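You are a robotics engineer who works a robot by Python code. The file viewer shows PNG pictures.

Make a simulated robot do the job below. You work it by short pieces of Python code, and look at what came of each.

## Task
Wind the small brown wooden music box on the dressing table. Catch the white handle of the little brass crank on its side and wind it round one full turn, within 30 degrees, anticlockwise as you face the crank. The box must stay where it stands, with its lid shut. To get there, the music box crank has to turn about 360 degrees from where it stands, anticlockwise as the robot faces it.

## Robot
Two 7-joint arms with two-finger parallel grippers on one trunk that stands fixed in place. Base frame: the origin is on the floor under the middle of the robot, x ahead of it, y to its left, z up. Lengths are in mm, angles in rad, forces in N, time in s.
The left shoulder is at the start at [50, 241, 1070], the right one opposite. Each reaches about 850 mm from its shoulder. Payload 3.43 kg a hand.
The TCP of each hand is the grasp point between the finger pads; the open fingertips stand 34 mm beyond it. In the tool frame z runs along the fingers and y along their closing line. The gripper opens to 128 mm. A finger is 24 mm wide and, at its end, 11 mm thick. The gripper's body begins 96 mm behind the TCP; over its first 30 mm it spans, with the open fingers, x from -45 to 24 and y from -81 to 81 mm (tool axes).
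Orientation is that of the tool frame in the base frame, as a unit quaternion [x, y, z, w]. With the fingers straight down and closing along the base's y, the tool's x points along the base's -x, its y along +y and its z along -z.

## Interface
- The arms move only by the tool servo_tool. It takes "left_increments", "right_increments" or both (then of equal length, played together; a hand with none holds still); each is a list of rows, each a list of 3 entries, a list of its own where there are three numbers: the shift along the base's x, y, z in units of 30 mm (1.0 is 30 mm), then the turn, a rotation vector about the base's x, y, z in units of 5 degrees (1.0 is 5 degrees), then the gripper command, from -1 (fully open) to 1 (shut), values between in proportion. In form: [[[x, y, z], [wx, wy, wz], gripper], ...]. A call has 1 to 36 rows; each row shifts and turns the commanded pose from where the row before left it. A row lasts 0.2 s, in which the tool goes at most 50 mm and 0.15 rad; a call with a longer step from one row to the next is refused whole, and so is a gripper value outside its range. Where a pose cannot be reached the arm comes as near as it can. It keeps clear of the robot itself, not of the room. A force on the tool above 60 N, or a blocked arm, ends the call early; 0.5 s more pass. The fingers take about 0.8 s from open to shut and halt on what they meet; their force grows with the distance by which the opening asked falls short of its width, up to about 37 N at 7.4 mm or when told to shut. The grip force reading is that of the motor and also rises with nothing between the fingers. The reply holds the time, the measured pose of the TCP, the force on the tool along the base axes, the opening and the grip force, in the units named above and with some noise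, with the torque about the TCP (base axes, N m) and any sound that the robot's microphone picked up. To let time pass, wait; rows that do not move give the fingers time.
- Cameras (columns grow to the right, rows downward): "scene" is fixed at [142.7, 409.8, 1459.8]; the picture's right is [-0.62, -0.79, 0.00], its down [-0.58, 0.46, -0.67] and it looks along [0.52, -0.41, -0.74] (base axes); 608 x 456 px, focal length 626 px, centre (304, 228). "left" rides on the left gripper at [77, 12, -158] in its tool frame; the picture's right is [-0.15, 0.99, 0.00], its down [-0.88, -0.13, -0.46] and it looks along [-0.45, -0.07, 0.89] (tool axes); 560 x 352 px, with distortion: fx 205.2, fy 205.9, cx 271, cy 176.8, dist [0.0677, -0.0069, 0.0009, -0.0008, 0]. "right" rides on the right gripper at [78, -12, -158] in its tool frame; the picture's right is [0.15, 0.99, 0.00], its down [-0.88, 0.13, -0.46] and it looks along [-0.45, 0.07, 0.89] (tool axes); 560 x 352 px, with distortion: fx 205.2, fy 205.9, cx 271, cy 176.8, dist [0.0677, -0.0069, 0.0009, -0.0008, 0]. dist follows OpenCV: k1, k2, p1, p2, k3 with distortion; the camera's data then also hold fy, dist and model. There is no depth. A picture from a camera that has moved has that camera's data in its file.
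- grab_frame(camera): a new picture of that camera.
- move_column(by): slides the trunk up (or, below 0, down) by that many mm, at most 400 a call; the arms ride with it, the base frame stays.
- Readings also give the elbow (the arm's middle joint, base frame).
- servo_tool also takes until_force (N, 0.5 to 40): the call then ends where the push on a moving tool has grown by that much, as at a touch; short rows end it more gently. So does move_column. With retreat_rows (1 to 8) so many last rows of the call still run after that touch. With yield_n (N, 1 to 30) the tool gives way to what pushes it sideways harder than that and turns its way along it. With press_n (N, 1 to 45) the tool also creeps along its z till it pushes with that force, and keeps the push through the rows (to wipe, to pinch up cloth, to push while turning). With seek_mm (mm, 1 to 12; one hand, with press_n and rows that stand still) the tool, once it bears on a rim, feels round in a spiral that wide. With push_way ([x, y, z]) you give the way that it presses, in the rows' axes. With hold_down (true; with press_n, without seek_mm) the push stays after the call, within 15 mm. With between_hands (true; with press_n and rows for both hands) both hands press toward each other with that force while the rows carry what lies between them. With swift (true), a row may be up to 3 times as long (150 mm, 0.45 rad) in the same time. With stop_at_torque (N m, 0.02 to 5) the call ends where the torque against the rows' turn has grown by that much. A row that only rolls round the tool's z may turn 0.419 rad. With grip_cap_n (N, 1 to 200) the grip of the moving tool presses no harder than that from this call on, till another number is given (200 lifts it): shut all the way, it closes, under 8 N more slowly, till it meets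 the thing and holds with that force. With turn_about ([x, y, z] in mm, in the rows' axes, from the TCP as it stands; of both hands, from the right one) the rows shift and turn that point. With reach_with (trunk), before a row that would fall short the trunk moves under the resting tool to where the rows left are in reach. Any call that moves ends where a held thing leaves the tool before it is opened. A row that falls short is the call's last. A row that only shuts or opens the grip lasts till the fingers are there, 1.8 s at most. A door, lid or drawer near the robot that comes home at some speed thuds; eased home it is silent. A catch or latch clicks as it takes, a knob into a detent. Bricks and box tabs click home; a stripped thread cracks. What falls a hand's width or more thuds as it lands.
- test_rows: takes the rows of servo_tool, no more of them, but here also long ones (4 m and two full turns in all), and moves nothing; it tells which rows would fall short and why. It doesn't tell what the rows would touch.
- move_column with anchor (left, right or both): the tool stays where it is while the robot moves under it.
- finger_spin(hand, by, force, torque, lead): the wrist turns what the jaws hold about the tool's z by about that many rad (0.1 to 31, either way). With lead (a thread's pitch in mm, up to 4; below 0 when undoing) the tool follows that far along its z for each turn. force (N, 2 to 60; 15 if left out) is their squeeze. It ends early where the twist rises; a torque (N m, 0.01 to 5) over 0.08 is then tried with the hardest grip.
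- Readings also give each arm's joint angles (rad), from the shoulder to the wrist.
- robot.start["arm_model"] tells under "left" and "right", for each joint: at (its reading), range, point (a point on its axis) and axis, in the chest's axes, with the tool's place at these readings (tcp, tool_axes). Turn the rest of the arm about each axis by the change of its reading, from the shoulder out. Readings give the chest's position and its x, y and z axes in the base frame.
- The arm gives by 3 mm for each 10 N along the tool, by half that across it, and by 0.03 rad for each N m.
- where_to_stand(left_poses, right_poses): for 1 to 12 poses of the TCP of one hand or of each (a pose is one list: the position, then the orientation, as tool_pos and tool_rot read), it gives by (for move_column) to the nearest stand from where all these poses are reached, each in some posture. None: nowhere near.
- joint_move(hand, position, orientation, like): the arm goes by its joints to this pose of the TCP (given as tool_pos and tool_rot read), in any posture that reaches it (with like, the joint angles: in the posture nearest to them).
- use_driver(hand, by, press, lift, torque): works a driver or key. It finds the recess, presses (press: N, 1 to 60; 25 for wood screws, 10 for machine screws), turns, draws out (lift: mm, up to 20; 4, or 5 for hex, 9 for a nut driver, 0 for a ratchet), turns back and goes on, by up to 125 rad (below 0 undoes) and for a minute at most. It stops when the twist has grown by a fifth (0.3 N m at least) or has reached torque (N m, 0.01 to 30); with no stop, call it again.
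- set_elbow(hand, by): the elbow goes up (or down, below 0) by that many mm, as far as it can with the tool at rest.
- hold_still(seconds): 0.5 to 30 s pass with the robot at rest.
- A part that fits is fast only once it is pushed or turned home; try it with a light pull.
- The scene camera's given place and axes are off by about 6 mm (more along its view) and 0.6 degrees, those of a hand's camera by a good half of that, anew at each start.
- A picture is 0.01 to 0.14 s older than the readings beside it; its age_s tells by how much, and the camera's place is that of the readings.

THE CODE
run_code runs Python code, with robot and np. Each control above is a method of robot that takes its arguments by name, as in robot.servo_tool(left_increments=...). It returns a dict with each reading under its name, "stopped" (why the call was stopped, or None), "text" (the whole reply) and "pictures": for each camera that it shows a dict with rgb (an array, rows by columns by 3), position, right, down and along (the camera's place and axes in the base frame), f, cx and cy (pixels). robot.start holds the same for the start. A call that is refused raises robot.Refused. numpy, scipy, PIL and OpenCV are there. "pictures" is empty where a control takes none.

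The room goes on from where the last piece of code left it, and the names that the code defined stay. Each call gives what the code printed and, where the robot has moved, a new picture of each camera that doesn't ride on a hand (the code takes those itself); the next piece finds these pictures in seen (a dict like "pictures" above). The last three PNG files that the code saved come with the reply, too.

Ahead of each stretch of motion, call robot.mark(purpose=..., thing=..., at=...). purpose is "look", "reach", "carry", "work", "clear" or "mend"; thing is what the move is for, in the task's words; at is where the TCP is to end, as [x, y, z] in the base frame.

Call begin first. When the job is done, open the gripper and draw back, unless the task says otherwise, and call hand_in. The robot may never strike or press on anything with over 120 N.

Request:
begin()

```text
The code runs in /workdir/runs/start0.
clock: 0.0
left_tool_pos: [491.0, 361.1, 962.5]
left_tool_rot: [-0.002, 1.0, 0.0, 0.001]
left_force: [-0.5, 0.7, -0.2]
left_torque: [-0.01, 0.01, 0.01]
left_opening: 128.1
left_gripper_force: 0.1
left_joint angles: [1.564, 0.953, -1.143, 1.492, 1.532, -1.991, 0.532]
left_elbow: [242.6, 482.1, 1075.9]
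right_tool_pos: [500.8, -36.1, 978.1]
right_tool_rot: [0.001, 1.0, 0.0, 0.0]
right_force: [0.2, -0.9, -0.7]
right_torque: [0.03, -0.03, 0.03]
right_opening: 128.0
right_gripper_force: 0.2
right_joint angles: [1.709, 0.188, -1.299, 1.265, -1.527, 1.895, -2.039]
right_elbow: [353.4, -280.5, 1119.1]
trunk travel left (down, up): [-241.0, 160.0]
chest position: [0.2, -0.2, 1069.7]
chest axes: [[1.0, 0.0, 0.0], [0.0, 1.0, 0.0], [0.0, 0.0, 1.0]]
at 0 s; pictures: scene
```

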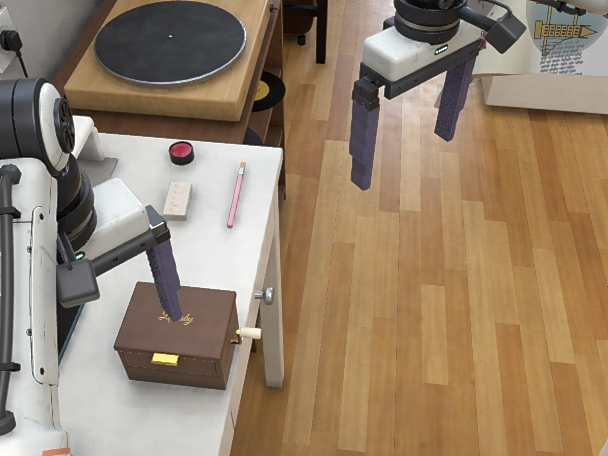

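```python
from PIL import Image
import cv2
print(robot.start.keys())
print(robot.start['arm_model'])
P={}
for c in ['scene','left','right']:
    r=robot.grab_frame(camera=c)
    p=r['pictures'][c]; P[c]=p
    print(c,{k:v for k,v in p.items() if k!='rgb'})
    im=Image.fromarray(p['rgb'])
    im.resize((im.width*2,im.height*2),Image.LANCZOS).save(c+'.png')
print(r['text'])
```

```text
dict_keys(['stopped', 'text', 'clock', 'left_tool_pos', 'left_tool_rot', 'left_force', 'left_torque', 'left_opening', 'left_gripper_force', 'left_joint angles', 'left_elbow', 'right_tool_pos', 'right_tool_rot', 'right_force', 'right_torque', 'right_opening', 'right_gripper_force', 'right_joint angles', 'right_elbow', 'trunk travel left (down, up)', 'chest position', 'chest axes', 'pictures', 'arm_model'])
{'left': {'at': [1.56399, 0.95382, -1.14337, 1.49313, 1.53205, -1.99072, 0.53163], 'range': [[-1.15192, 2.96706], [-0.40143, 2.56563], [-2.56563, 2.56563], [0.03491, 2.51327], [-2.86234, 2.86234], [-2.00713, 2.00713], [-3.00197, 3.00197]], 'point': [[50.0, 176.8, 0.0], [50.0, 241.2, 0.0], [103.8, 317.0, -0.4], [244.3, 483.5, 7.0], [330.3, 456.2, 45.4], [491.0, 362.0, 128.6], [491.0, 362.0, 73.6]], 'axis': [[0.0, -1.0, 0.0], [0.0069, 0.0, 1.0], [-0.5786, -0.8156, 0.004], [0.3318, -0.2398, -0.9124], [-0.7877, 0.4617, -0.4078], [-0.5058, -0.8626, 0.0004], [0.0001, 0.0004, 1.0]], 'slides': [False, False, False, False, False, False, False], 'tcp': [490.9, 361.9, -107.4], 'tool_axes': [[-1.0, -0.0013, 0.0001], [-0.0013, 1.0, -0.0004], [-0.0001, -0.0004, -1.0]]}, 'right': {'at': [1.70833, 0.18902, -1.29783, 1.26571, -1.52769, 1.89525, -2.03907], 'range': [[-1.15192, 2.96706], [-0.40143, 2.56563], [-2.56563, 2.56563], [0.03491, 2.51327], [-2.86234, 2.86234], [-2.00713, 2.00713], [-3.00197, 3.00197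]], 'point': [[50.0, -176.7, 0.0], [50.0, -241.1, 0.0], [140.5, -258.6, 12.5], [354.4, -280.5, 47.6], [413.2, -208.6, 79.0], [500.5, -36.0, 144.1], [500.5, -36.0, 89.1]], 'axis': [[0.0, -1.0, 0.0], [0.1371, 0.0, -0.9906], [0.9729, -0.1879, 0.1347], [-0.1822, -0.2648, 0.9469], [0.4279, 0.8457, 0.3189], [-0.8923, 0.4514, 0.0001], [-0.0001, 0.0, -1.0]], 'slides': [False, False, False, False, False, False, False], 'tcp': [500.5, -36.0, -91.9], 'tool_axes': [[-1.0, 0.0001, 0.0001], [0.0001, 1.0, 0.0], [-0.0001, 0.0, -1.0]]}}
scene {'position': array([ 142.7,  409.8, 1459.8]), 'right': array([-0.6184, -0.7859,  0.    ]), 'down': array([-0.5849,  0.4602, -0.6679]), 'along': array([ 0.5249, -0.413 , -0.7442]), 'f': 626.4, 'cx': 304.0, 'cy': 228.0, 'age_s': 0.108}
left {'position': array([ 413.9,  373.5, 1120.8]), 'right': array([ 0.1457,  0.9893, -0.0011]), 'down': array([ 0.8812, -0.1293,  0.4548]), 'along': array([ 0.4498, -0.0673, -0.8907]), 'f': 205.2, 'cx': 271.0, 'cy': 176.8, 'fy': 205.9, 'dist': array([ 0.0677, -0.0069,  0.0009, -0.0008,  0.    ]), 'model': 'radial', 'age_s': 0.131}
right {'position': array([ 423.2,  -48.2, 1137. ]), 'right': array([-1.466e-01,  9.892e-01, -5.000e-04]), 'down': array([0.8803, 0.1307, 0.4562]), 'along': array([ 0.4513,  0.0664, -0.8899]), 'f': 205.2, 'cx': 271.0, 'cy': 176.8, 'fy': 205.9, 'dist': array([ 0.0677, -0.0069,  0.0009, -0.0008,  0.    ]), 'model': 'radial', 'age_s': 0.111}
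taken
at 0 s; pictures: scene.png, left.png, right.png
```

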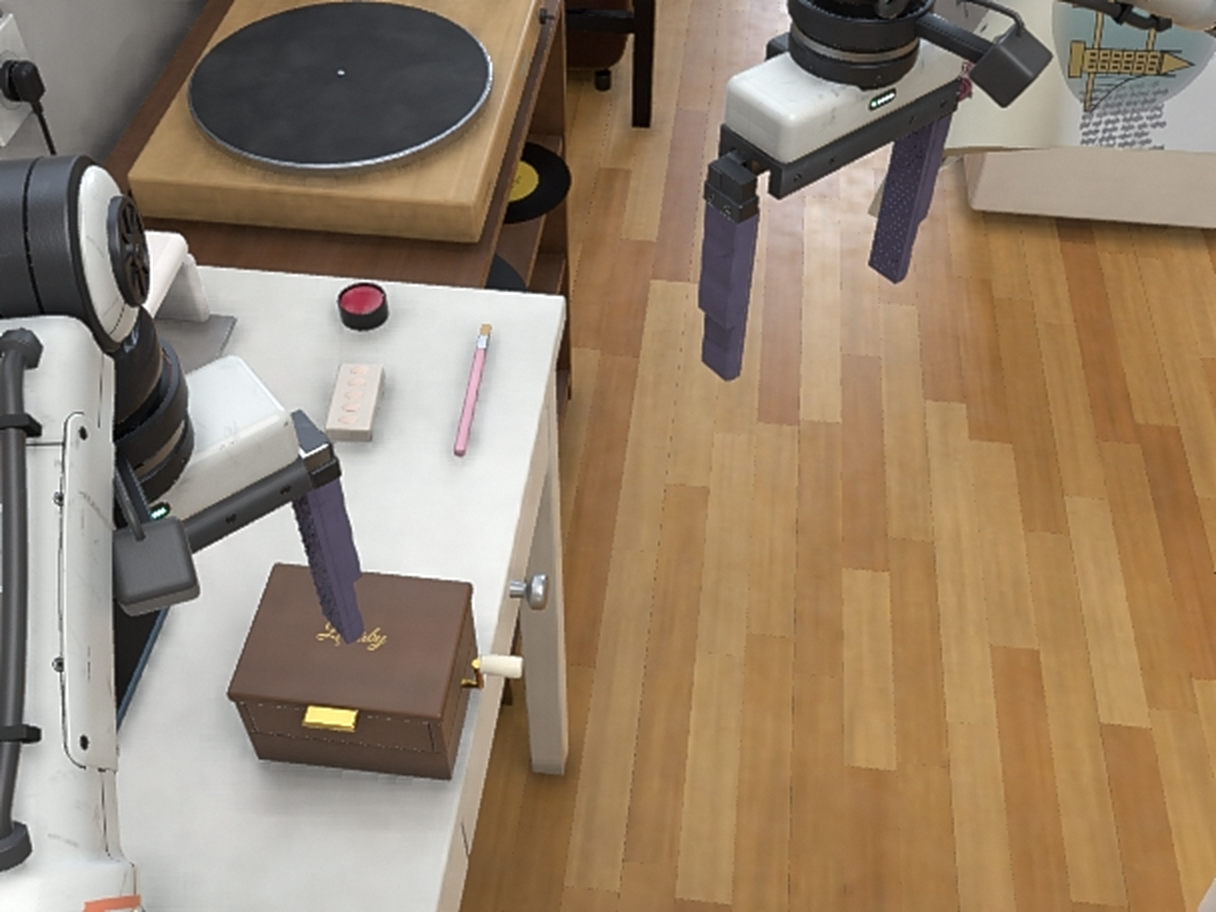

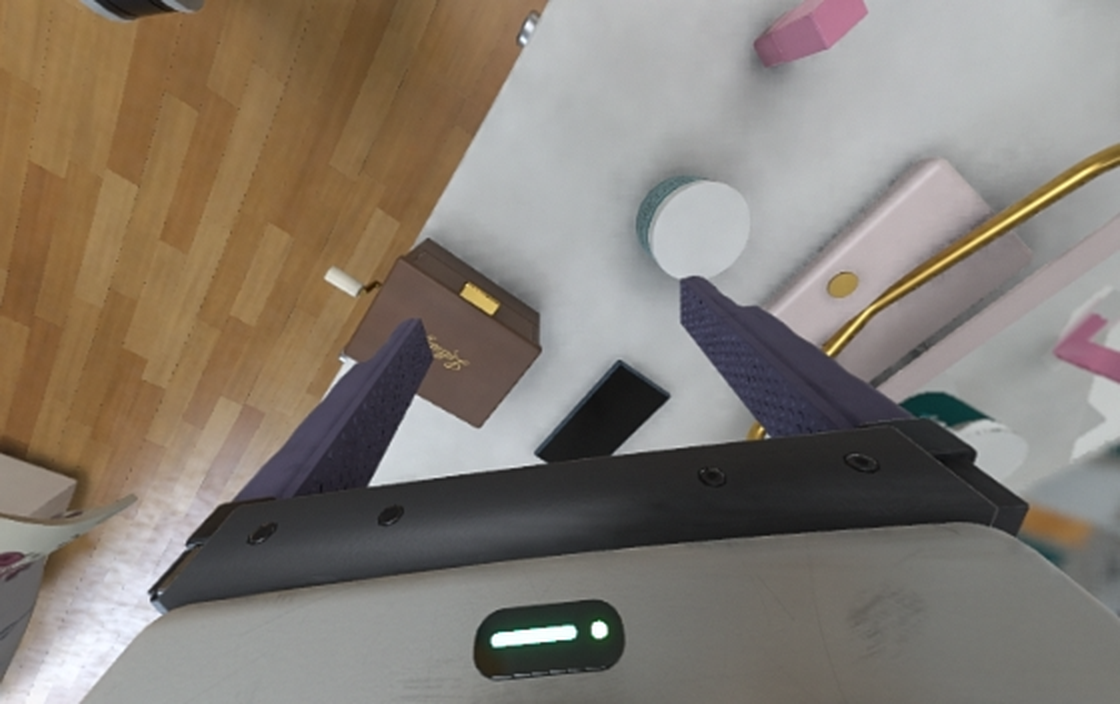

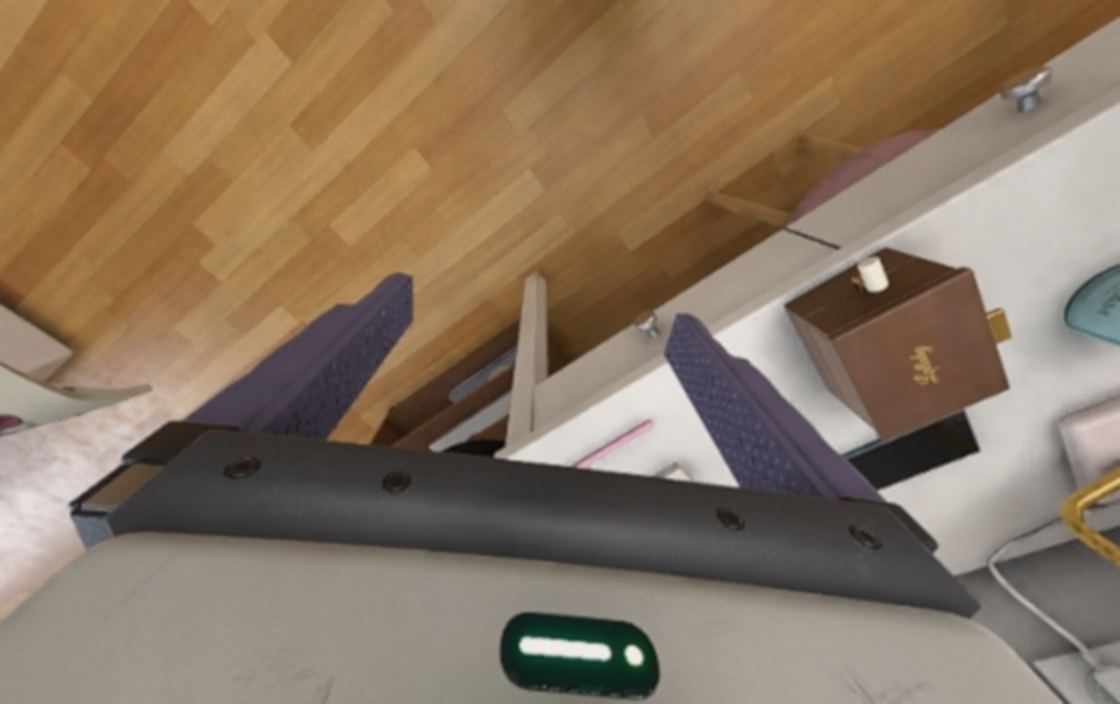

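```python
from PIL import ImageDraw
def crop(p,x0,y0,x1,y1,s,name,grid=10):
    im=Image.fromarray(p['rgb']).crop((x0,y0,x1,y1)).resize(((x1-x0)*s,(y1-y0)*s),Image.BICUBIC)
    d=ImageDraw.Draw(im)
    for x in range((x0//grid+1)*grid,x1,grid):
        d.line([((x-x0+.5)*s,0),((x-x0+.5)*s,8)],fill=(255,0,0)); d.text(((x-x0+.5)*s-8,10),str(x),fill=(255,0,0))
    for y in range((y0//grid+1)*grid,y1,grid):
        d.line([(0,(y-y0+.5)*s),(8,(y-y0+.5)*s)],fill=(255,0,0)); d.text((10,(y-y0+.5)*s-5),str(y),fill=(255,0,0))
    for x in range((x0//grid+1)*grid,x1,grid):
      for y in range((y0//grid+1)*grid,y1,grid):
        d.ellipse([((x-x0+.5)*s-1,(y-y0+.5)*s-1),((x-x0+.5)*s+1,(y-y0+.5)*s+1)],fill=(0,255,255))
    im.save(name); return im
crop(P['scene'],105,270,285,400,7,'a.png')
crop(P['left'],150,110,280,220,9,'b.png')
crop(P['right'],385,115,515,225,9,'c.png')
```

```text
at 0 s; pictures: a.png, b.png, c.png
```

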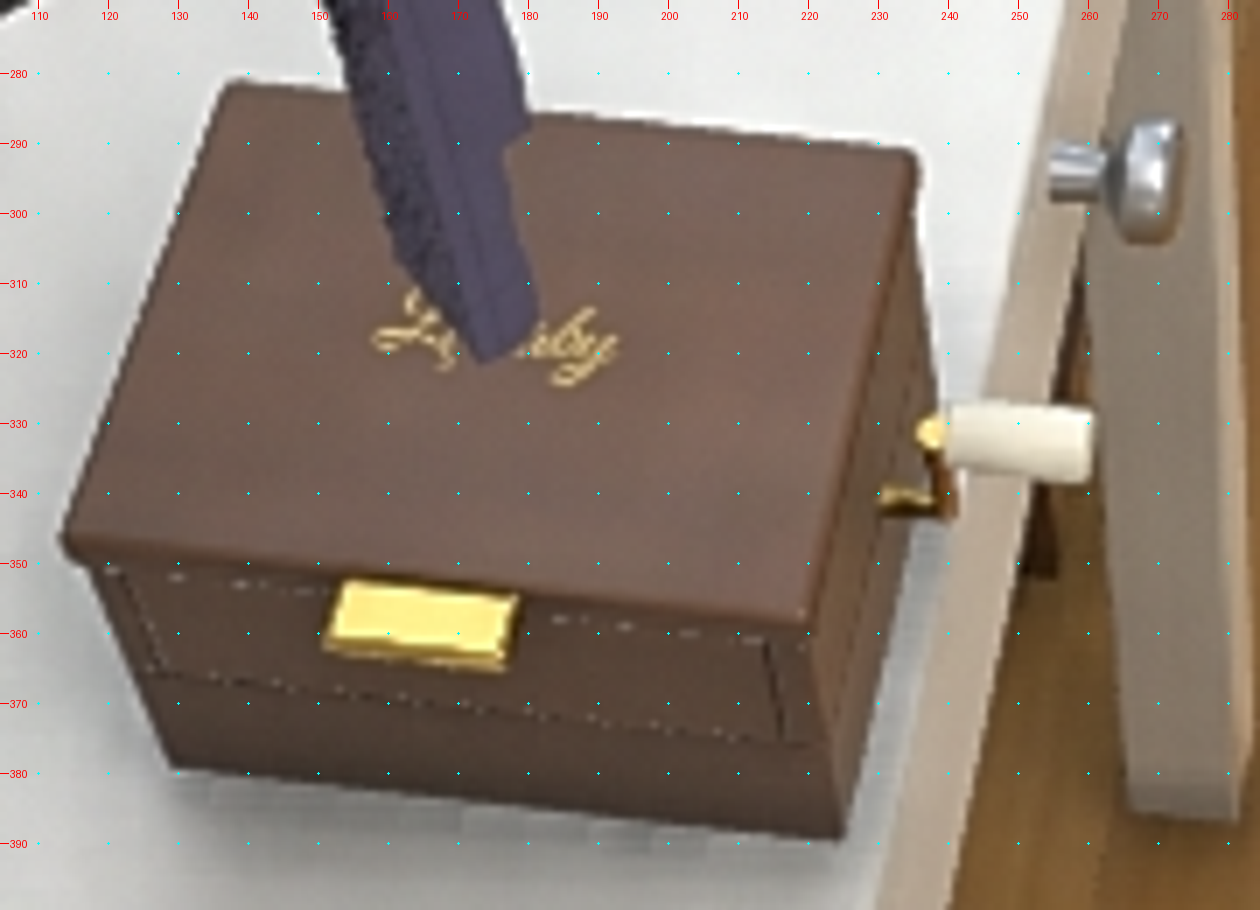

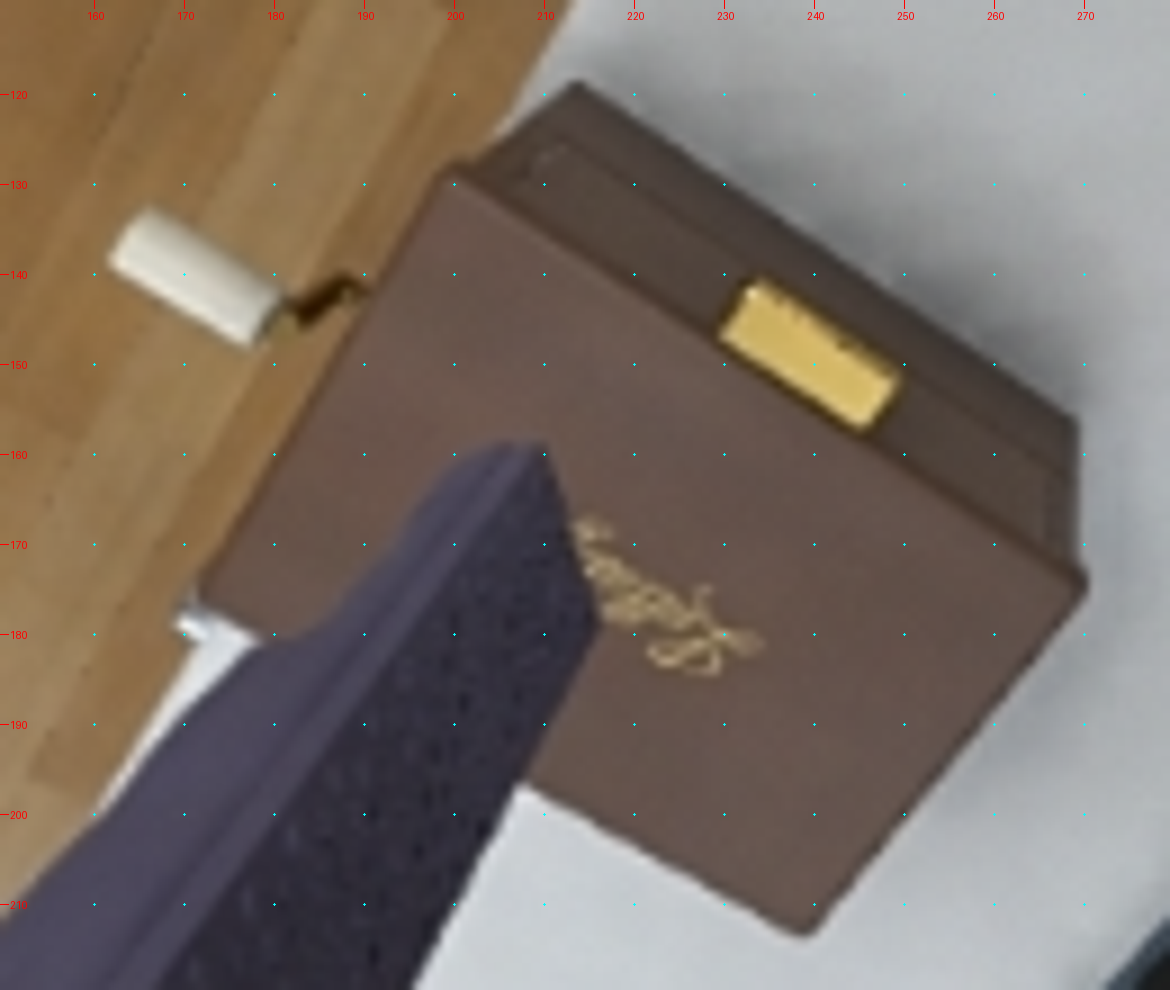

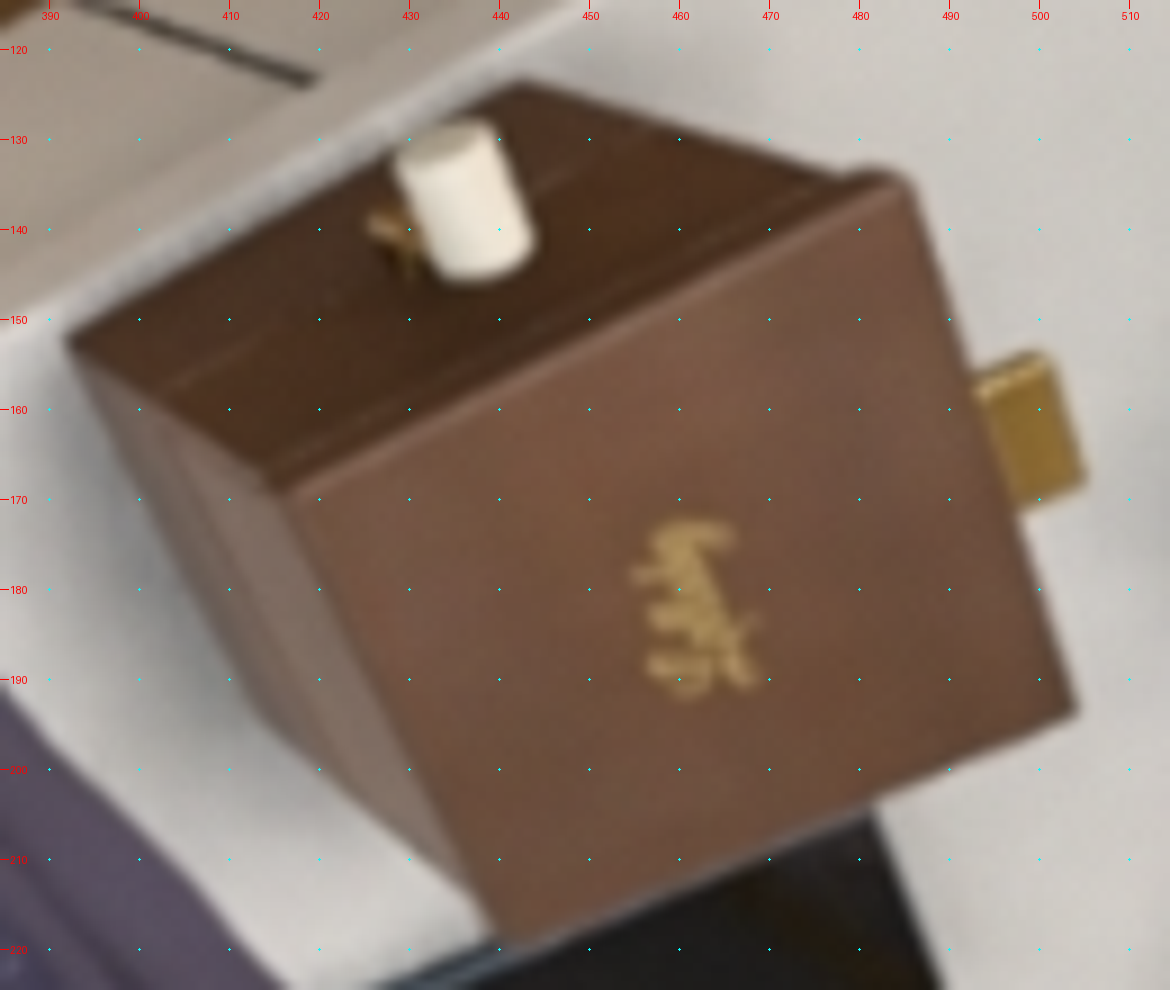

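```python
np.set_printoptions(precision=2,suppress=True,linewidth=150)
def ray(p,u,v):
    if 'dist' in p:
        K=np.array([[p['f'],0,p['cx']],[0,p['fy'],p['cy']],[0,0,1]])
        x,y=cv2.undistortPointsIter(np.array([[[u,v]]],float),K,np.array(p['dist'],float),None,None,(3,100,1e-9))[0,0]
    else:
        x,y=(u-p['cx'])/p['f'],(v-p['cy'])/p['f']
    d=p['right']*x+p['down']*y+p['along']
    return np.array(p['position'],float),d/np.linalg.norm(d)
def proj(p,X):
    X=np.atleast_2d(X)-p['position']
    c=np.stack([X@p['right'],X@p['down'],X@p['along']],1)
    if 'dist' in p:
        K=np.array([[p['f'],0,p['cx']],[0,p['fy'],p['cy']],[0,0,1]])
        return cv2.projectPoints(c,np.zeros(3),np.zeros(3),K,np.array(p['dist'],float))[0][:,0]
    return np.stack([p['cx']+p['f']*c[:,0]/c[:,2],p['cy']+p['f']*c[:,1]/c[:,2]],1)
def tri(obs):
    A=np.zeros((3,3));b=np.zeros(3);R=[]
    for p,uv in obs:
        o,d=ray(p,*uv);M=np.eye(3)-np.outer(d,d);A+=M;b+=M@o;R.append((o,M))
    X=np.linalg.solve(A,b)
    return X,[round(float(np.linalg.norm(M@(X-o))),1) for o,M in R]
OBS={'A':dict(scene=(220.5,357.5),left=(199.5,128.3),right=(485.5,135)),
'B':dict(scene=(235.5,291),left=(171,175.5),right=(415.5,169.5)),
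'C':dict(scene=(137,281),left=(239,214),right=(441,221)),
'D':dict(scene=(113,346),left=(270.5,174.5),right=(504.5,194)),
'A0':dict(scene=(225,389.5),left=(213.7,118.5),right=(442.7,123)),
'D0':dict(scene=(129,379),left=(269.3,156.5)),
'tip':dict(scene=(260.3,333),left=(163.8,135.5),right=(433.7,130.3)),
'hb':dict(scene=(240,331.5),left=(179,145.3),right=(438.5,142.5)),
'ax0':dict(scene=(230,341),right=(426.5,139.5)),
'ax1':dict(scene=(239.5,341.5),left=(188,141.3)),
}
T={}
for k,o in OBS.items():
    X,e=tri([(P[c],uv) for c,uv in o.items()]);T[k]=X
    print(k,X,e, tri([(P[c],uv) for c,uv in o.items() if c!='scene'])[0] if len(o)==3 else '')
```

```text
A [471.1  263.57 842.9 ] [10.4, 5.0, 7.4] [467.42 265.54 835.94]
B [536.05 198.8  840.07] [12.0, 5.3, 7.8] [532.33 199.88 833.58]
C [623.46 285.49 839.87] [11.8, 5.5, 6.7] [620.27 287.12 834.22]
D [555.87 349.7  842.53] [12.2, 5.4, 7.6] [552.48 351.75 835.55]
A0 [472.78 263.44 766.09] [10.9, 4.4, 9.0] [468.75 264.9  757.57]
D0 [519.91 354.5  846.5 ] [0.6, 0.6] 
tip [477.01 204.9  827.81] [11.1, 4.7, 8.4] [472.95 205.82 820.86]
hb [493.73 221.66 827.47] [10.9, 3.9, 8.5] [489.85 222.23 821.11]
ax0 [502.1  226.5  801.34] [14.3, 14.3] 
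ax1 [490.21 234.34 828.9 ] [6.4, 6.4]
at 0 s; pictures: none, as the robot has not moved
```

```python
from scipy.spatial.transform import Rotation as Rot
S=robot.start
def pose(r,h): return np.array(r[h+'_tool_pos'],float),Rot.from_quat(r[h+'_tool_rot']).as_matrix()
def fingerpts(r,h):
    t,R=pose(r,h);o=r[h+'_opening']/2
    return np.array([t+R@np.array([x,s*y,z]) for s in(-1,1) for x in(-12,12) for y,z in((o,34),(o+11,34),(o,0),(o,-96))])
def mark(im,p,X,x0,y0,s,col=(0,255,0)):
    d=ImageDraw.Draw(im)
    for u,v in proj(p,X):
        a,b=(u-x0+.5)*s,(v-y0+.5)*s
        d.ellipse([a-2,b-2,a+2,b+2],fill=col)
im=crop(P['scene'],335,50,490,200,7,'a.png');mark(im,P['scene'],fingerpts(S,'right'),335,50,7);im.save('a.png')
im=crop(P['left'],170,120,400,240,5,'b.png');mark(im,P['left'],fingerpts(S,'left'),170,120,5);im.save('b.png')
im=crop(P['right'],160,120,390,240,5,'c.png');mark(im,P['right'],fingerpts(S,'right'),160,120,5);im.save('c.png')
print(proj(P['scene'],fingerpts(S,'left')))
for k,o in OBS.items():
    if 'left' in o and 'right' in o: print(k,tri([(P[c],uv) for c,uv in o.items() if c!='scene']))
```

```text
[[170.59 319.34]
 [180.04 313.67]
 [165.05 299.73]
 [146.59 234.3 ]
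 [182.99 335.39]
 [192.54 329.49]
 [177.87 316.05]
 [160.72 251.28]
 [ 49.56 391.95]
 [ 38.12 398.82]
 [ 37.95 373.78]
 [ -1.46 312.13]
 [ 60.45 411.12]
 [ 48.85 418.29]
 [ 49.08 393.42]
 [ 10.32 333.12]]
A (array([467.42, 265.54, 835.94]), [2.0, 2.0])
B (array([532.33, 199.88, 833.58]), [1.8, 1.8])
C (array([620.27, 287.12, 834.22]), [0.9, 0.9])
D (array([552.48, 351.75, 835.55]), [1.3, 1.3])
A0 (array([468.75, 264.9 , 757.57]), [3.1, 3.1])
tip (array([472.95, 205.82, 820.86]), [2.7, 2.7])
hb (array([489.85, 222.23, 821.11]), [2.9, 2.9])
at 0 s; pictures: a.png, b.png, c.png
```

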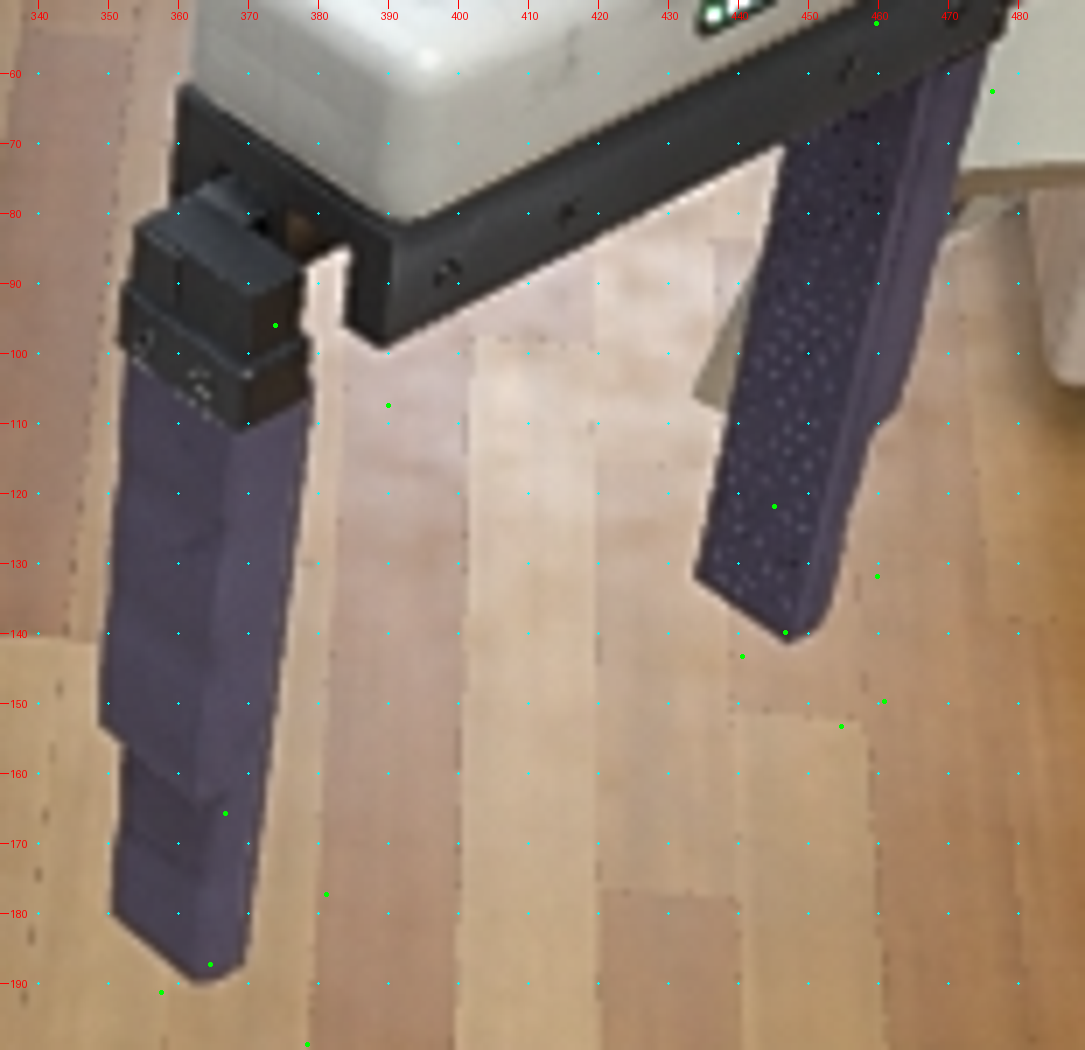

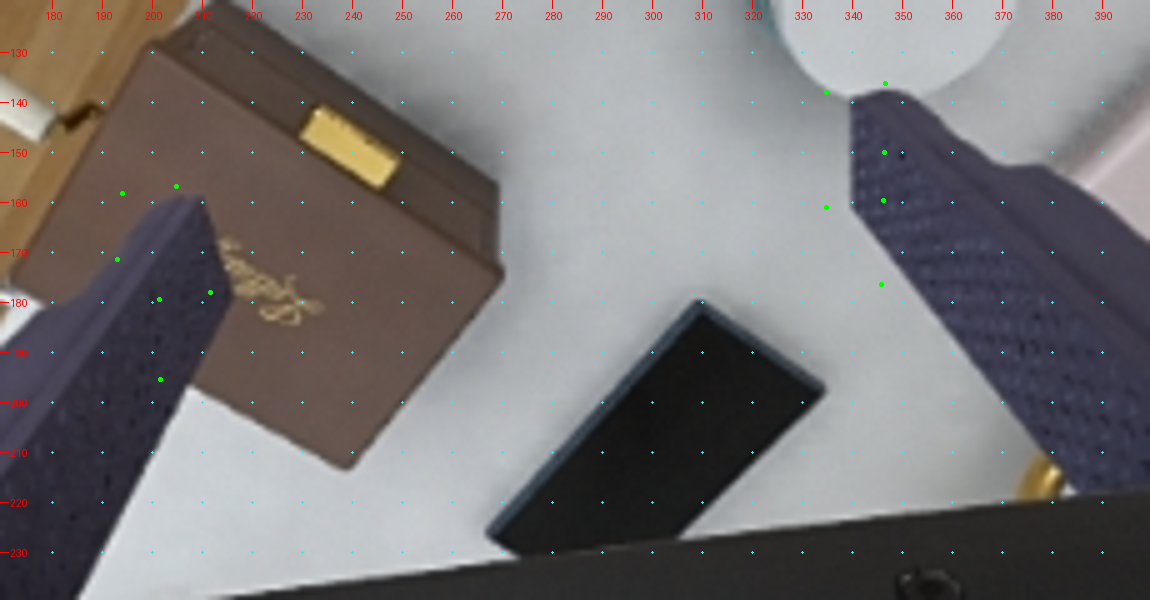

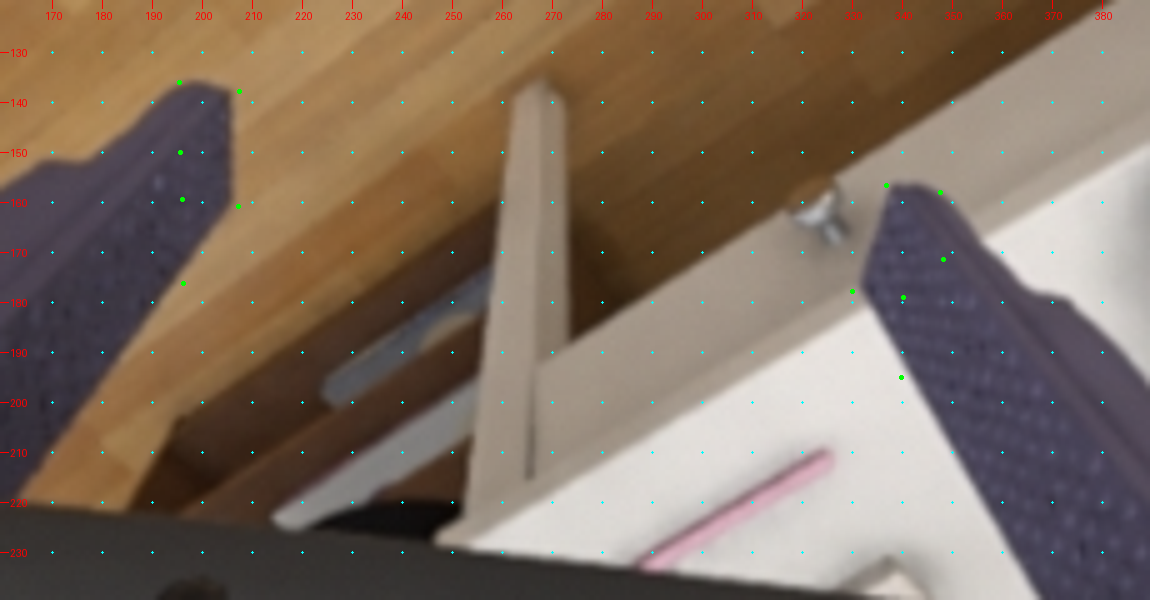

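```python
from scipy.optimize import least_squares
def corr(p,e):
    q=dict(p);M=np.stack([p['right'],p['down'],p['along']],1)
    U,_,Vt=np.linalg.svd(M);M=U@Vt
    q['position']=p['position']+M@e[:3]
    M2=M@Rot.from_rotvec(np.radians(e[3:6])).as_matrix()
    q['right'],q['down'],q['along']=M2.T
    return q
def tp(r,h,v):
    t,R=pose(r,h);return t+R@np.array(v,float)
FIX=[('scene',P['scene'],tp(S,'right',v),uv) for v,uv in [((-12,-64,34),(433.7,132)),((12,-64,34),(447,141.7)),((-12,75,34),(350.5,179.7)),((12,75,34),(363,190.5)),((12,64,34),(369.9,187))]]
FIX+=[('scene',P['scene'],tp(S,'left',v),uv) for v,uv in [((-12,-64,34),(161,306.5)),((12,-64,34),(173.3,322)),((12,-75,34),(182.3,316.5))]]
FIX+=[('left',P['left'],tp(S,'left',v),uv) for v,uv in [((12,-64,34),(210,158.5)),((-12,-64,34),(216.5,178.8)),((12,64,34),(339.7,139)),((-12,64,34),(339.8,161.5))]]
FIX+=[('right',P['right'],tp(S,'right',v),uv) for v,uv in [((12,-64,34),(205.8,137.5)),((-12,-64,34),(206,160)),((12,64,34),(337.7,156.3)),((-12,64,34),(331.7,177.3))]]
FREE=[(k,c,P[c],uv) for k,o in OBS.items() if k not in('ax0','ax1','D0') for c,uv in o.items()]
cams=['scene','left','right']
def bundle(FIX,FREE):
    names=sorted({f[0] for f in FREE})
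    x0=np.concatenate([np.zeros(18)]+[tri([(p,uv) for k2,c,p,uv in FREE if k2==k])[0] for k in names])
    def res(x):
        E={c:x[6*i:6*i+6] for i,c in enumerate(cams)};r=[]
        r+=list(E['scene']/[5,5,8,.5,.5,.5])+list(E['left']/[2.5,2.5,3,.3,.3,.3])+list(E['right']/[2.5,2.5,3,.3,.3,.3])
        for c,p,X,uv in FIX: r+=list((proj(corr(p,E[c]),X)[0]-uv)/.8)
        for k,c,p,uv in FREE:
            i=names.index(k);r+=list((proj(corr(p,E[c]),x[18+3*i:21+3*i])[0]-uv)/.7)
        return np.array(r)
    s=least_squares(res,x0)
    return {c:s.x[6*i:6*i+6] for i,c in enumerate(cams)},{k:s.x[18+3*i:21+3*i] for i,k in enumerate(names)},s
E,T,s=bundle(FIX,FREE)
print(E);print(T);print(s.fun)
Q={c:corr(P[c],E[c]) for c in cams}
for k in('ax0','ax1'): print(k,tri([(Q[c],uv) for c,uv in OBS[k].items()]))
def onz(p,uv,z):
    o,d=ray(p,*uv);return o+d*(z-o[2])/d[2]
print('knob',tri([(Q['scene'],(269,295.5)),(Q['right'],(323,162))]))
zt=T['A0'][2]
print('edge',[onz(Q['scene'],uv,zt) for uv in[(282,148),(255,272),(229,399),(218,455)]])
for a,b in('AD','BC','AB','DC'):
    d=T[b]-T[a];print(a,b,np.linalg.norm(d),np.degrees(np.arctan2(d[1],d[0])))
```

```text
{'scene': array([ 3.93,  5.42,  2.13, -0.68,  0.46, -0.27]), 'left': array([-4.08, -0.7 , -0.61,  0.08, -0.21,  0.19]), 'right': array([ 0.28, -0.24,  3.47, -0.12, -0.08,  0.09])}
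{'A': array([466.85, 260.46, 837.06]), 'A0': array([468.28, 260.77, 759.35]), 'B': array([531.31, 195.57, 835.63]), 'C': array([618.48, 281.83, 835.29]), 'D': array([552.62, 346.68, 836.14]), 'hb': array([489.2 , 218.72, 822.15]), 'tip': array([472.4 , 201.94, 822.67])}
[ 0.79  1.08  0.27 -1.36  0.92 -0.54 -1.63 -0.28 -0.2   0.27 -0.71  0.63  0.11 -0.1   1.16 -0.41 -0.26  0.31 -0.54 -0.07  0.41  0.34 -1.16 -0.44
  0.4   0.62  0.69 -0.21 -0.3  -0.36 -0.25  0.29  0.55 -0.13 -0.08 -0.58  0.06  0.4  -0.23 -0.27 -0.29  0.47  0.35 -0.59  0.11  0.66  0.32 -0.53
 -0.82  0.14 -0.93  0.03 -0.72  0.12 -0.18 -0.63  0.34  0.37  0.07  0.45  0.09  0.18 -0.25 -0.2  -0.11  0.13  0.02 -0.55  0.42  0.67  0.04  0.89
  0.09  0.21 -0.12 -0.18 -0.03 -0.66 -0.11  0.34  0.2   0.02  0.08 -0.22  0.04  0.38  0.63 -0.56  0.78 -0.81  0.1   0.54]
ax0 (array([497.34, 226.46, 791.13]), [4.9, 4.9])
ax1 (array([492.75, 220.  , 794.91]), [0.3, 0.3])
knob (array([599.43, 104.48, 672.81]), [1.9, 1.9])
edge [array([773.49, -54.88, 759.35]), array([590.41, 129.87, 759.35]), array([454.91, 263.84, 759.35]), array([406.47, 311.  , 759.35])]
A D 121.62517916714665 45.15163766070794
B C 122.64098087117101 44.69708106246964
A B 91.47091311394136 -45.189522449558744
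D C 92.43605415116183 -44.5567693297933
at 0 s; pictures: none, as the robot has not moved
```

```python
a=np.array([1,1,0])/np.sqrt(2); b=np.array([1,-1,0])/np.sqrt(2); up=np.array([0,0,1.])   # b = right as one faces the crank
B=np.stack([a,b,up],1)
for k in T: print(k,T[k]@B)
def Rtool(tilt):
    t=np.radians(tilt);z=a*np.cos(t)-up*np.sin(t);y=-b;return np.stack([np.cross(y,z),y,z],1)
def g(op): return float(np.clip(1-2*op/128,-1,1))
def rows_from(ps,Rs,gs):
    return [[list(map(float,(ps[i+1]-ps[i])/30)),list(map(float,np.degrees(Rot.from_matrix(Rs[i+1]@Rs[i].T).as_rotvec())/5)),float(gs[i+1])] for i in range(len(ps)-1)]
def path(p0,R0,p1,R1,g0,g1,n,ctrl=None):
    t=np.linspace(0,1,n+1);s=0.5*(t*t*(3-2*t))+0.5*t
    rv=Rot.from_matrix(R1@R0.T).as_rotvec()
    if ctrl is None: ctrl=(p0+p1)/2
    ps=[(1-u)**2*p0+2*u*(1-u)*ctrl+u*u*p1 for u in s]
    Rs=[Rot.from_rotvec(rv*u).as_matrix()@R0 for u in s]
    return ps,Rs,[g0+(g1-g0)*min(1,u*1.5) for u in s]
pr,Rr=pose(S,'right');pl,Rl=pose(S,'left')
lidc=(T['A']+T['B']+T['C']+T['D'])/4
print(lidc)
for tilt in(0,15):
    R1=Rtool(tilt);p1=T['tip']-a*25-R1[:,2]*34
    rr=rows_from(*path(pr,Rr,p1,R1,-1,g(45),20,ctrl=p1-a*90+b*60+up*40))
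    pL=lidc+up*(34+15)
    lr=rows_from(*path(pl,Rl,pL,Rl,-1,g(45),20,ctrl=pL+up*70))
    print(tilt,p1,robot.test_rows(left_increments=lr,right_increments=rr)['text'])
```

```text
A [514.28 145.94 837.06]
A0 [515.52 146.73 759.35]
B [513.98 237.4  835.63]
C [636.62 238.05 835.29]
D [635.9  145.62 836.14]
hb [500.58 191.26 822.15]
tip [476.83 191.24 822.67]
[542.32 271.14 836.03]
0 [430.68 160.22 822.67] right hand would fall short: row 13, 14, 15, 16, 17, 18, 19, 20 (row 13: joint 5 at its end (1 is at the shoulder); short by 6.0 mm and 0.035 rad; another posture of the arm reaches the last pose; with reach_with the robot looks for a place from which the rows are in reach)
15 [431.5  161.04 831.47] right hand would fall short: row 15, 16, 17, 18, 19, 20 (row 15: joint 5 at its end (1 is at the shoulder); short by 3.0 mm and 0.017 rad; another posture of the arm reaches the last pose; with reach_with the robot looks for a place from which the rows are in reach)
at 0 s; pictures: scene
```

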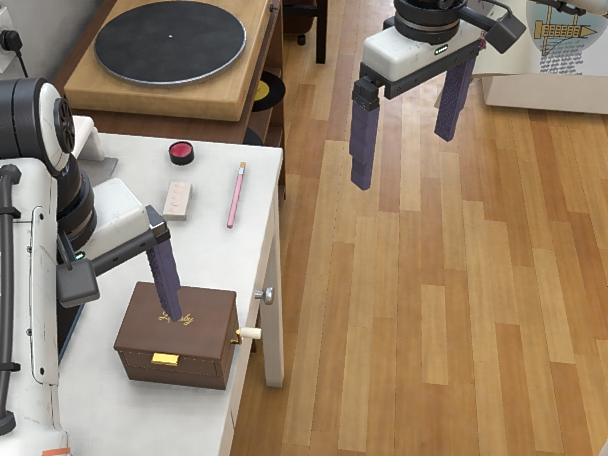

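```python
AM=S['arm_model']
def fk(h,q,chest=np.array([0,0,1069.7])):
    m=AM[h];R=np.eye(3);t=np.zeros(3);pts=[]
    for i in range(7):
        p=np.array(m['point'][i]);ax=np.array(m['axis'][i]);ax=ax/np.linalg.norm(ax)
        pts.append(R@p+t+chest)
        Ri=Rot.from_rotvec(ax*(q[i]-m['at'][i])).as_matrix()
        t=t+R@(p-Ri@p);R=R@Ri
    return R@np.array(m['tcp'])+t+chest,R@np.array(m['tool_axes']).T,np.array(pts)
def ik(h,p,R,q0,chest=np.array([0,0,1069.7]),w=1.):
    rg=np.array(AM[h]['range'])
    def f(q):
        pp,RR,_=fk(h,q,chest)
        return np.concatenate([pp-p,200*Rot.from_matrix(RR@R.T).as_rotvec(),w*(q-q0)])
    s=least_squares(f,np.clip(q0,rg[:,0]+1e-3,rg[:,1]-1e-3),bounds=(rg[:,0],rg[:,1]))
    return s.x,np.linalg.norm(s.fun[:6])
q0=np.array(S['right_joint angles'])
for tilt in(0,20,30,40,45,60,90):
    R1=Rtool(tilt);p1=T['tip']-a*25-R1[:,2]*34
    ps,Rs,gs=path(pr,Rr,p1,R1,-1,g(45),20,ctrl=p1-a*50+b*60+up*40)
    pg=p1+a*42;ps.append(pg);Rs.append(R1);gs.append(0)
    for th in np.radians(np.arange(30,361,30)):
        ps.append(pg-up*27+27*(up*np.cos(th)-b*np.sin(th)));Rs.append(R1);gs.append(0)
    print(tilt,robot.test_rows(right_increments=rows_from(ps,Rs,gs))['text'])
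    for qq in(q0,np.array([1,0.3,-1,1.5,0,-0.5,2.5]),np.array([1,0.3,-1,1.5,0,-0.5,-2.5])):
        q,e=ik('right',pg,R1,qq);print('   ',q,round(e,1),fk('right',q)[2][3])
```

```text
0 right hand would fall short: row 13, 14, 15, 16, 17, 18, 19, 20, 26, 27, 28 (row 13: joint 5 at its end (1 is at the shoulder); short by 5.0 mm and 0.035 rad; another posture of the arm reaches the last pose; with reach_with the robot looks for a place from which the rows are in reach)
    [ 0.35  0.1  -0.95  1.67 -2.86  0.24 -3.  ] 41.6 [ 166.42 -255.11  782.08]
    [ 0.89  0.17 -1.7   1.68 -0.82 -0.83  1.75] 0.0 [ 289.33 -273.18  874.33]
    [ 0.35  0.1  -0.95  1.67 -2.86  0.24 -3.  ] 41.6 [ 166.41 -255.11  782.07]
20 right hand would fall short: row 17, 18, 19, 20, 26, 27, 28 (row 17: joint 5 at its end (1 is at the shoulder); short by 8.0 mm and 0.07 rad; another posture of the arm reaches the last pose; with reach_with the robot looks for a place from which the rows are in reach)
    [ 2.05 -0.4  -2.38  1.8  -2.86  0.95 -0.66] 26.6 [ 305.45 -107.26 1185.07]
    [ 1.31  0.11 -1.84  1.82 -0.05 -0.97  1.59] 0.0 [ 348.36 -254.83  984.43]
    [ 0.43 -0.01 -0.88  1.8  -2.86  0.86 -3.  ] 31.8 [ 190.63 -221.34  793.46]
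30 right hand would fall short: row 25, 26, 27 (row 25: joint 5 at its end (1 is at the shoulder); short by 7.0 mm and 0.0 rad; another posture of the arm reaches the last pose; with reach_with the robot looks for a place from which the rows are in reach)
    [ 1.25  0.1  -1.64  1.8  -2.86  1.02 -1.91] 0.0 [ 343.92 -250.84  969.74]
    [ 1.49  0.05 -1.86  1.8   0.31 -0.94  1.53] 0.0 [ 359.13 -237.96 1039.57]
    [ 1.24  0.1  -1.63  1.8  -2.86  1.02 -1.91] 0.1 [ 343.68 -250.9   969.02]
40 every row is in reach
    [ 1.35  0.04 -1.6   1.72 -2.55  1.07 -2.04] 0.0 [ 352.92 -232.61 1001.54]
    [ 1.55  0.01 -1.78  1.72  0.66 -0.95  1.3 ] 0.0 [ 360.02 -225.73 1058.33]
    [ 1.47  0.03 -1.71  1.72 -2.5   1.   -1.92] 0.0 [ 358.68 -229.53 1037.12]
45 every row is in reach
    [ 1.4   0.   -1.58  1.66 -2.4   1.1  -2.11] 0.0 [ 355.39 -221.7  1016.42]
    [ 1.5  -0.   -1.68  1.66  0.8  -1.03  1.12] 0.0 [ 358.95 -219.92 1045.59]
    [ 1.66 -0.03 -1.83  1.66 -2.28  0.91 -1.89] 0.0 [ 358.47 -211.54 1090.87]
60 every row is in reach
    [ 1.5  -0.13 -1.53  1.39 -2.02  1.22 -2.35] 0.0 [ 353.78 -180.05 1048.  ]
    [ 1.36 -0.15 -1.39  1.39  0.99 -1.34  0.72] 0.0 [ 348.01 -175.99 1011.16]
    [ 2.21 -0.4  -2.32  1.39 -1.    0.46 -2.41] 0.0 [ 282.7  -106.54 1225.34]
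90 right hand would fall short: row 16, 17, 18, 19, 20, 21, 22, 23, 24 (row 16: the arm would meet the robot's body; short by 11.0 mm and 0.035 rad; no clear posture reaches the last pose from here; it does with the tool turned by [0.524, 0.0, 0.0] rad about the base axes; with reach_with the robot looks for a place from which the rows are in reach)
    [ 1.62 -0.4  -1.57  0.77 -1.53  1.46 -2.75] 33.6 [ 327.19 -101.63 1083.58]
    [ 1.62 -0.4  -1.57  0.77  1.61 -1.46  0.39] 33.6 [ 327.2  -101.63 1083.44]
    [ 1.62 -0.4  -1.57  0.77 -1.53  1.46 -2.75] 33.6 [ 327.18 -101.63 1083.72]
at 0 s; pictures: scene
```

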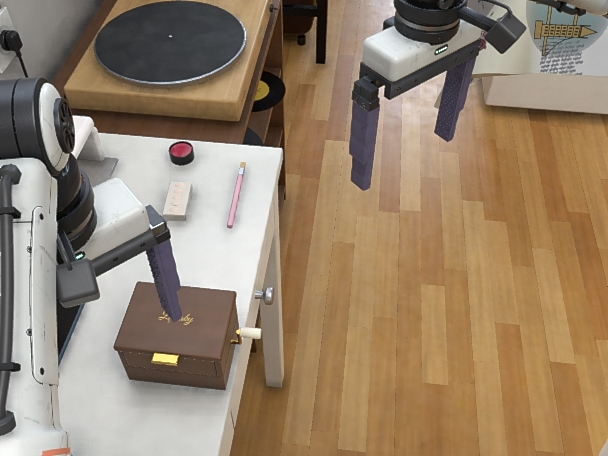

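```python
pL=lidc+up*(34+9)
robot.mark(purpose='reach',thing='music box',at=[float(v) for v in lidc+up*34])
lr=rows_from(*path(pl,Rl,pL,Rl,-1,g(45),9,ctrl=pL+up*70))
r=robot.servo_tool(left_increments=lr);print(r['text'])
def grab(c):
    r=robot.grab_frame(camera=c);return r['pictures'][c]
L1=grab('left');rL1=r
im=Image.fromarray(L1['rgb']).resize((1120,704),Image.LANCZOS);mark(im,corr(L1,E['left']),np.array(list(T.values())),0,0,2);im.save('a.png')
```

```text
clock: 2.2
left_tool_pos: [543.1, 271.7, 879.6]
left_tool_rot: [-0.002, 1.0, -0.001, -0.002]
left_force: [-0.3, -1.2, 1.2]
left_torque: [0.0, 0.01, 0.02]
left_opening: 44.9
left_gripper_force: 0.0
left_joint angles: [1.587, 0.731, -1.435, 1.372, 1.555, -1.719, 0.642]
left_elbow: [295.6, 431.8, 1072.3]
right_tool_pos: [500.8, -36.1, 978.1]
right_tool_rot: [0.001, 1.0, 0.0, 0.0]
right_force: [0.8, 0.2, -0.8]
right_torque: [0.0, 0.01, -0.02]
right_opening: 128.0
right_gripper_force: 0.0
right_joint angles: [1.716, 0.187, -1.295, 1.258, -1.524, 1.901, -2.04]
right_elbow: [351.0, -281.3, 1113.4]
left joints allow a turn about the tool's z of: [3.491, -2.269]
trunk travel left (down, up): [-241.0, 160.0]
chest position: [0.7, -0.4, 1065.5]
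chest axes: [[1.0, 0.0, 0.0], [0.0, 1.0, -0.0001], [0.0, 0.0001, 1.0]]
at 2 s; pictures: scene, a.png
```

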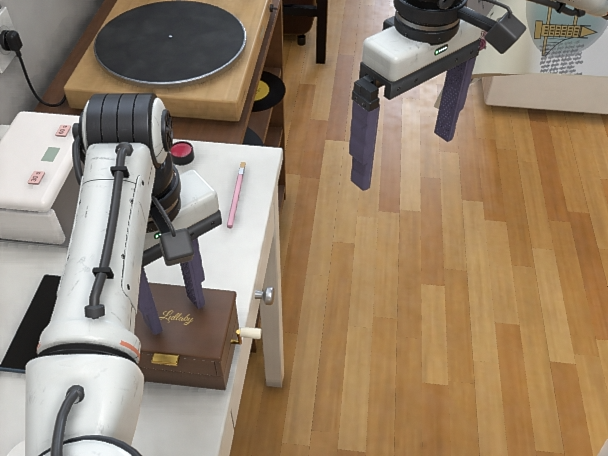

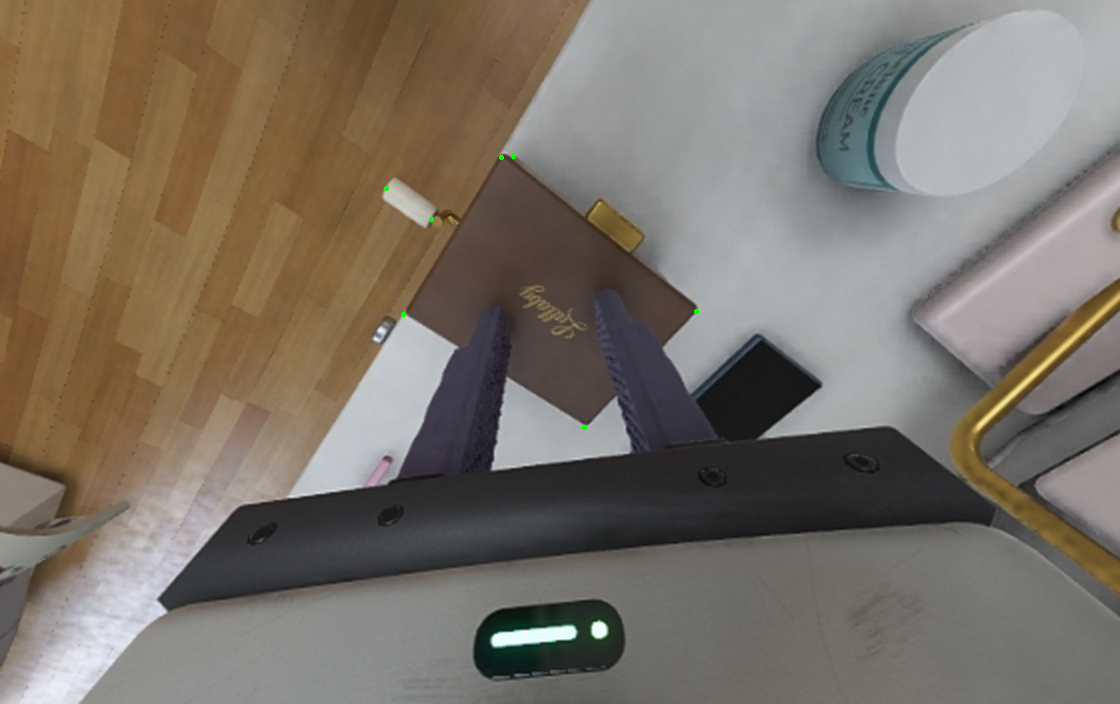

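```python
robot.mark(purpose='work',thing='music box',at=[float(v) for v in lidc+up*34])
Z=[0,0,0]
r=robot.servo_tool(left_increments=[[Z,Z,g(45)]]*7,press_n=15,hold_down=True);print(r['text'])
L2=grab('left');rL2=r
crop(L2,180,65,360,225,6,'a.png')
```

```text
clock: 3.8
left_tool_pos: [543.2, 271.9, 873.7]
left_tool_rot: [-0.001, 1.0, 0.0, 0.001]
left_force: [-2.1, 1.2, 13.9]
left_mean force: [-1.25, 1.11, 11.25]
left_still pressing with: 15
left_torque: [0.06, 0.12, 0.0]
left_opening: 44.9
left_gripper_force: 0.0
left_joint angles: [1.573, 0.733, -1.433, 1.374, 1.545, -1.707, 0.642]
left_elbow: [293.9, 433.1, 1068.7]
right_tool_pos: [499.7, -37.0, 978.1]
right_tool_rot: [0.001, 1.0, 0.0, 0.001]
right_force: [0.3, 0.2, -0.1]
right_mean force: [0.16, 0.04, -0.04]
right_torque: [-0.01, 0.0, -0.02]
right_opening: 128.0
right_gripper_force: 0.0
right_joint angles: [1.714, 0.187, -1.295, 1.26, -1.524, 1.901, -2.04]
right_elbow: [351.0, -281.3, 1113.4]
left joints allow a turn about the tool's z of: [3.491, -2.269]
trunk travel left (down, up): [-241.0, 160.0]
chest position: [-0.4, -1.2, 1066.0]
chest axes: [[1.0, 0.0, 0.0015], [0.0, 1.0, 0.0005], [-0.0015, -0.0005, 1.0]]
at 4 s; pictures: scene, a.png
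```

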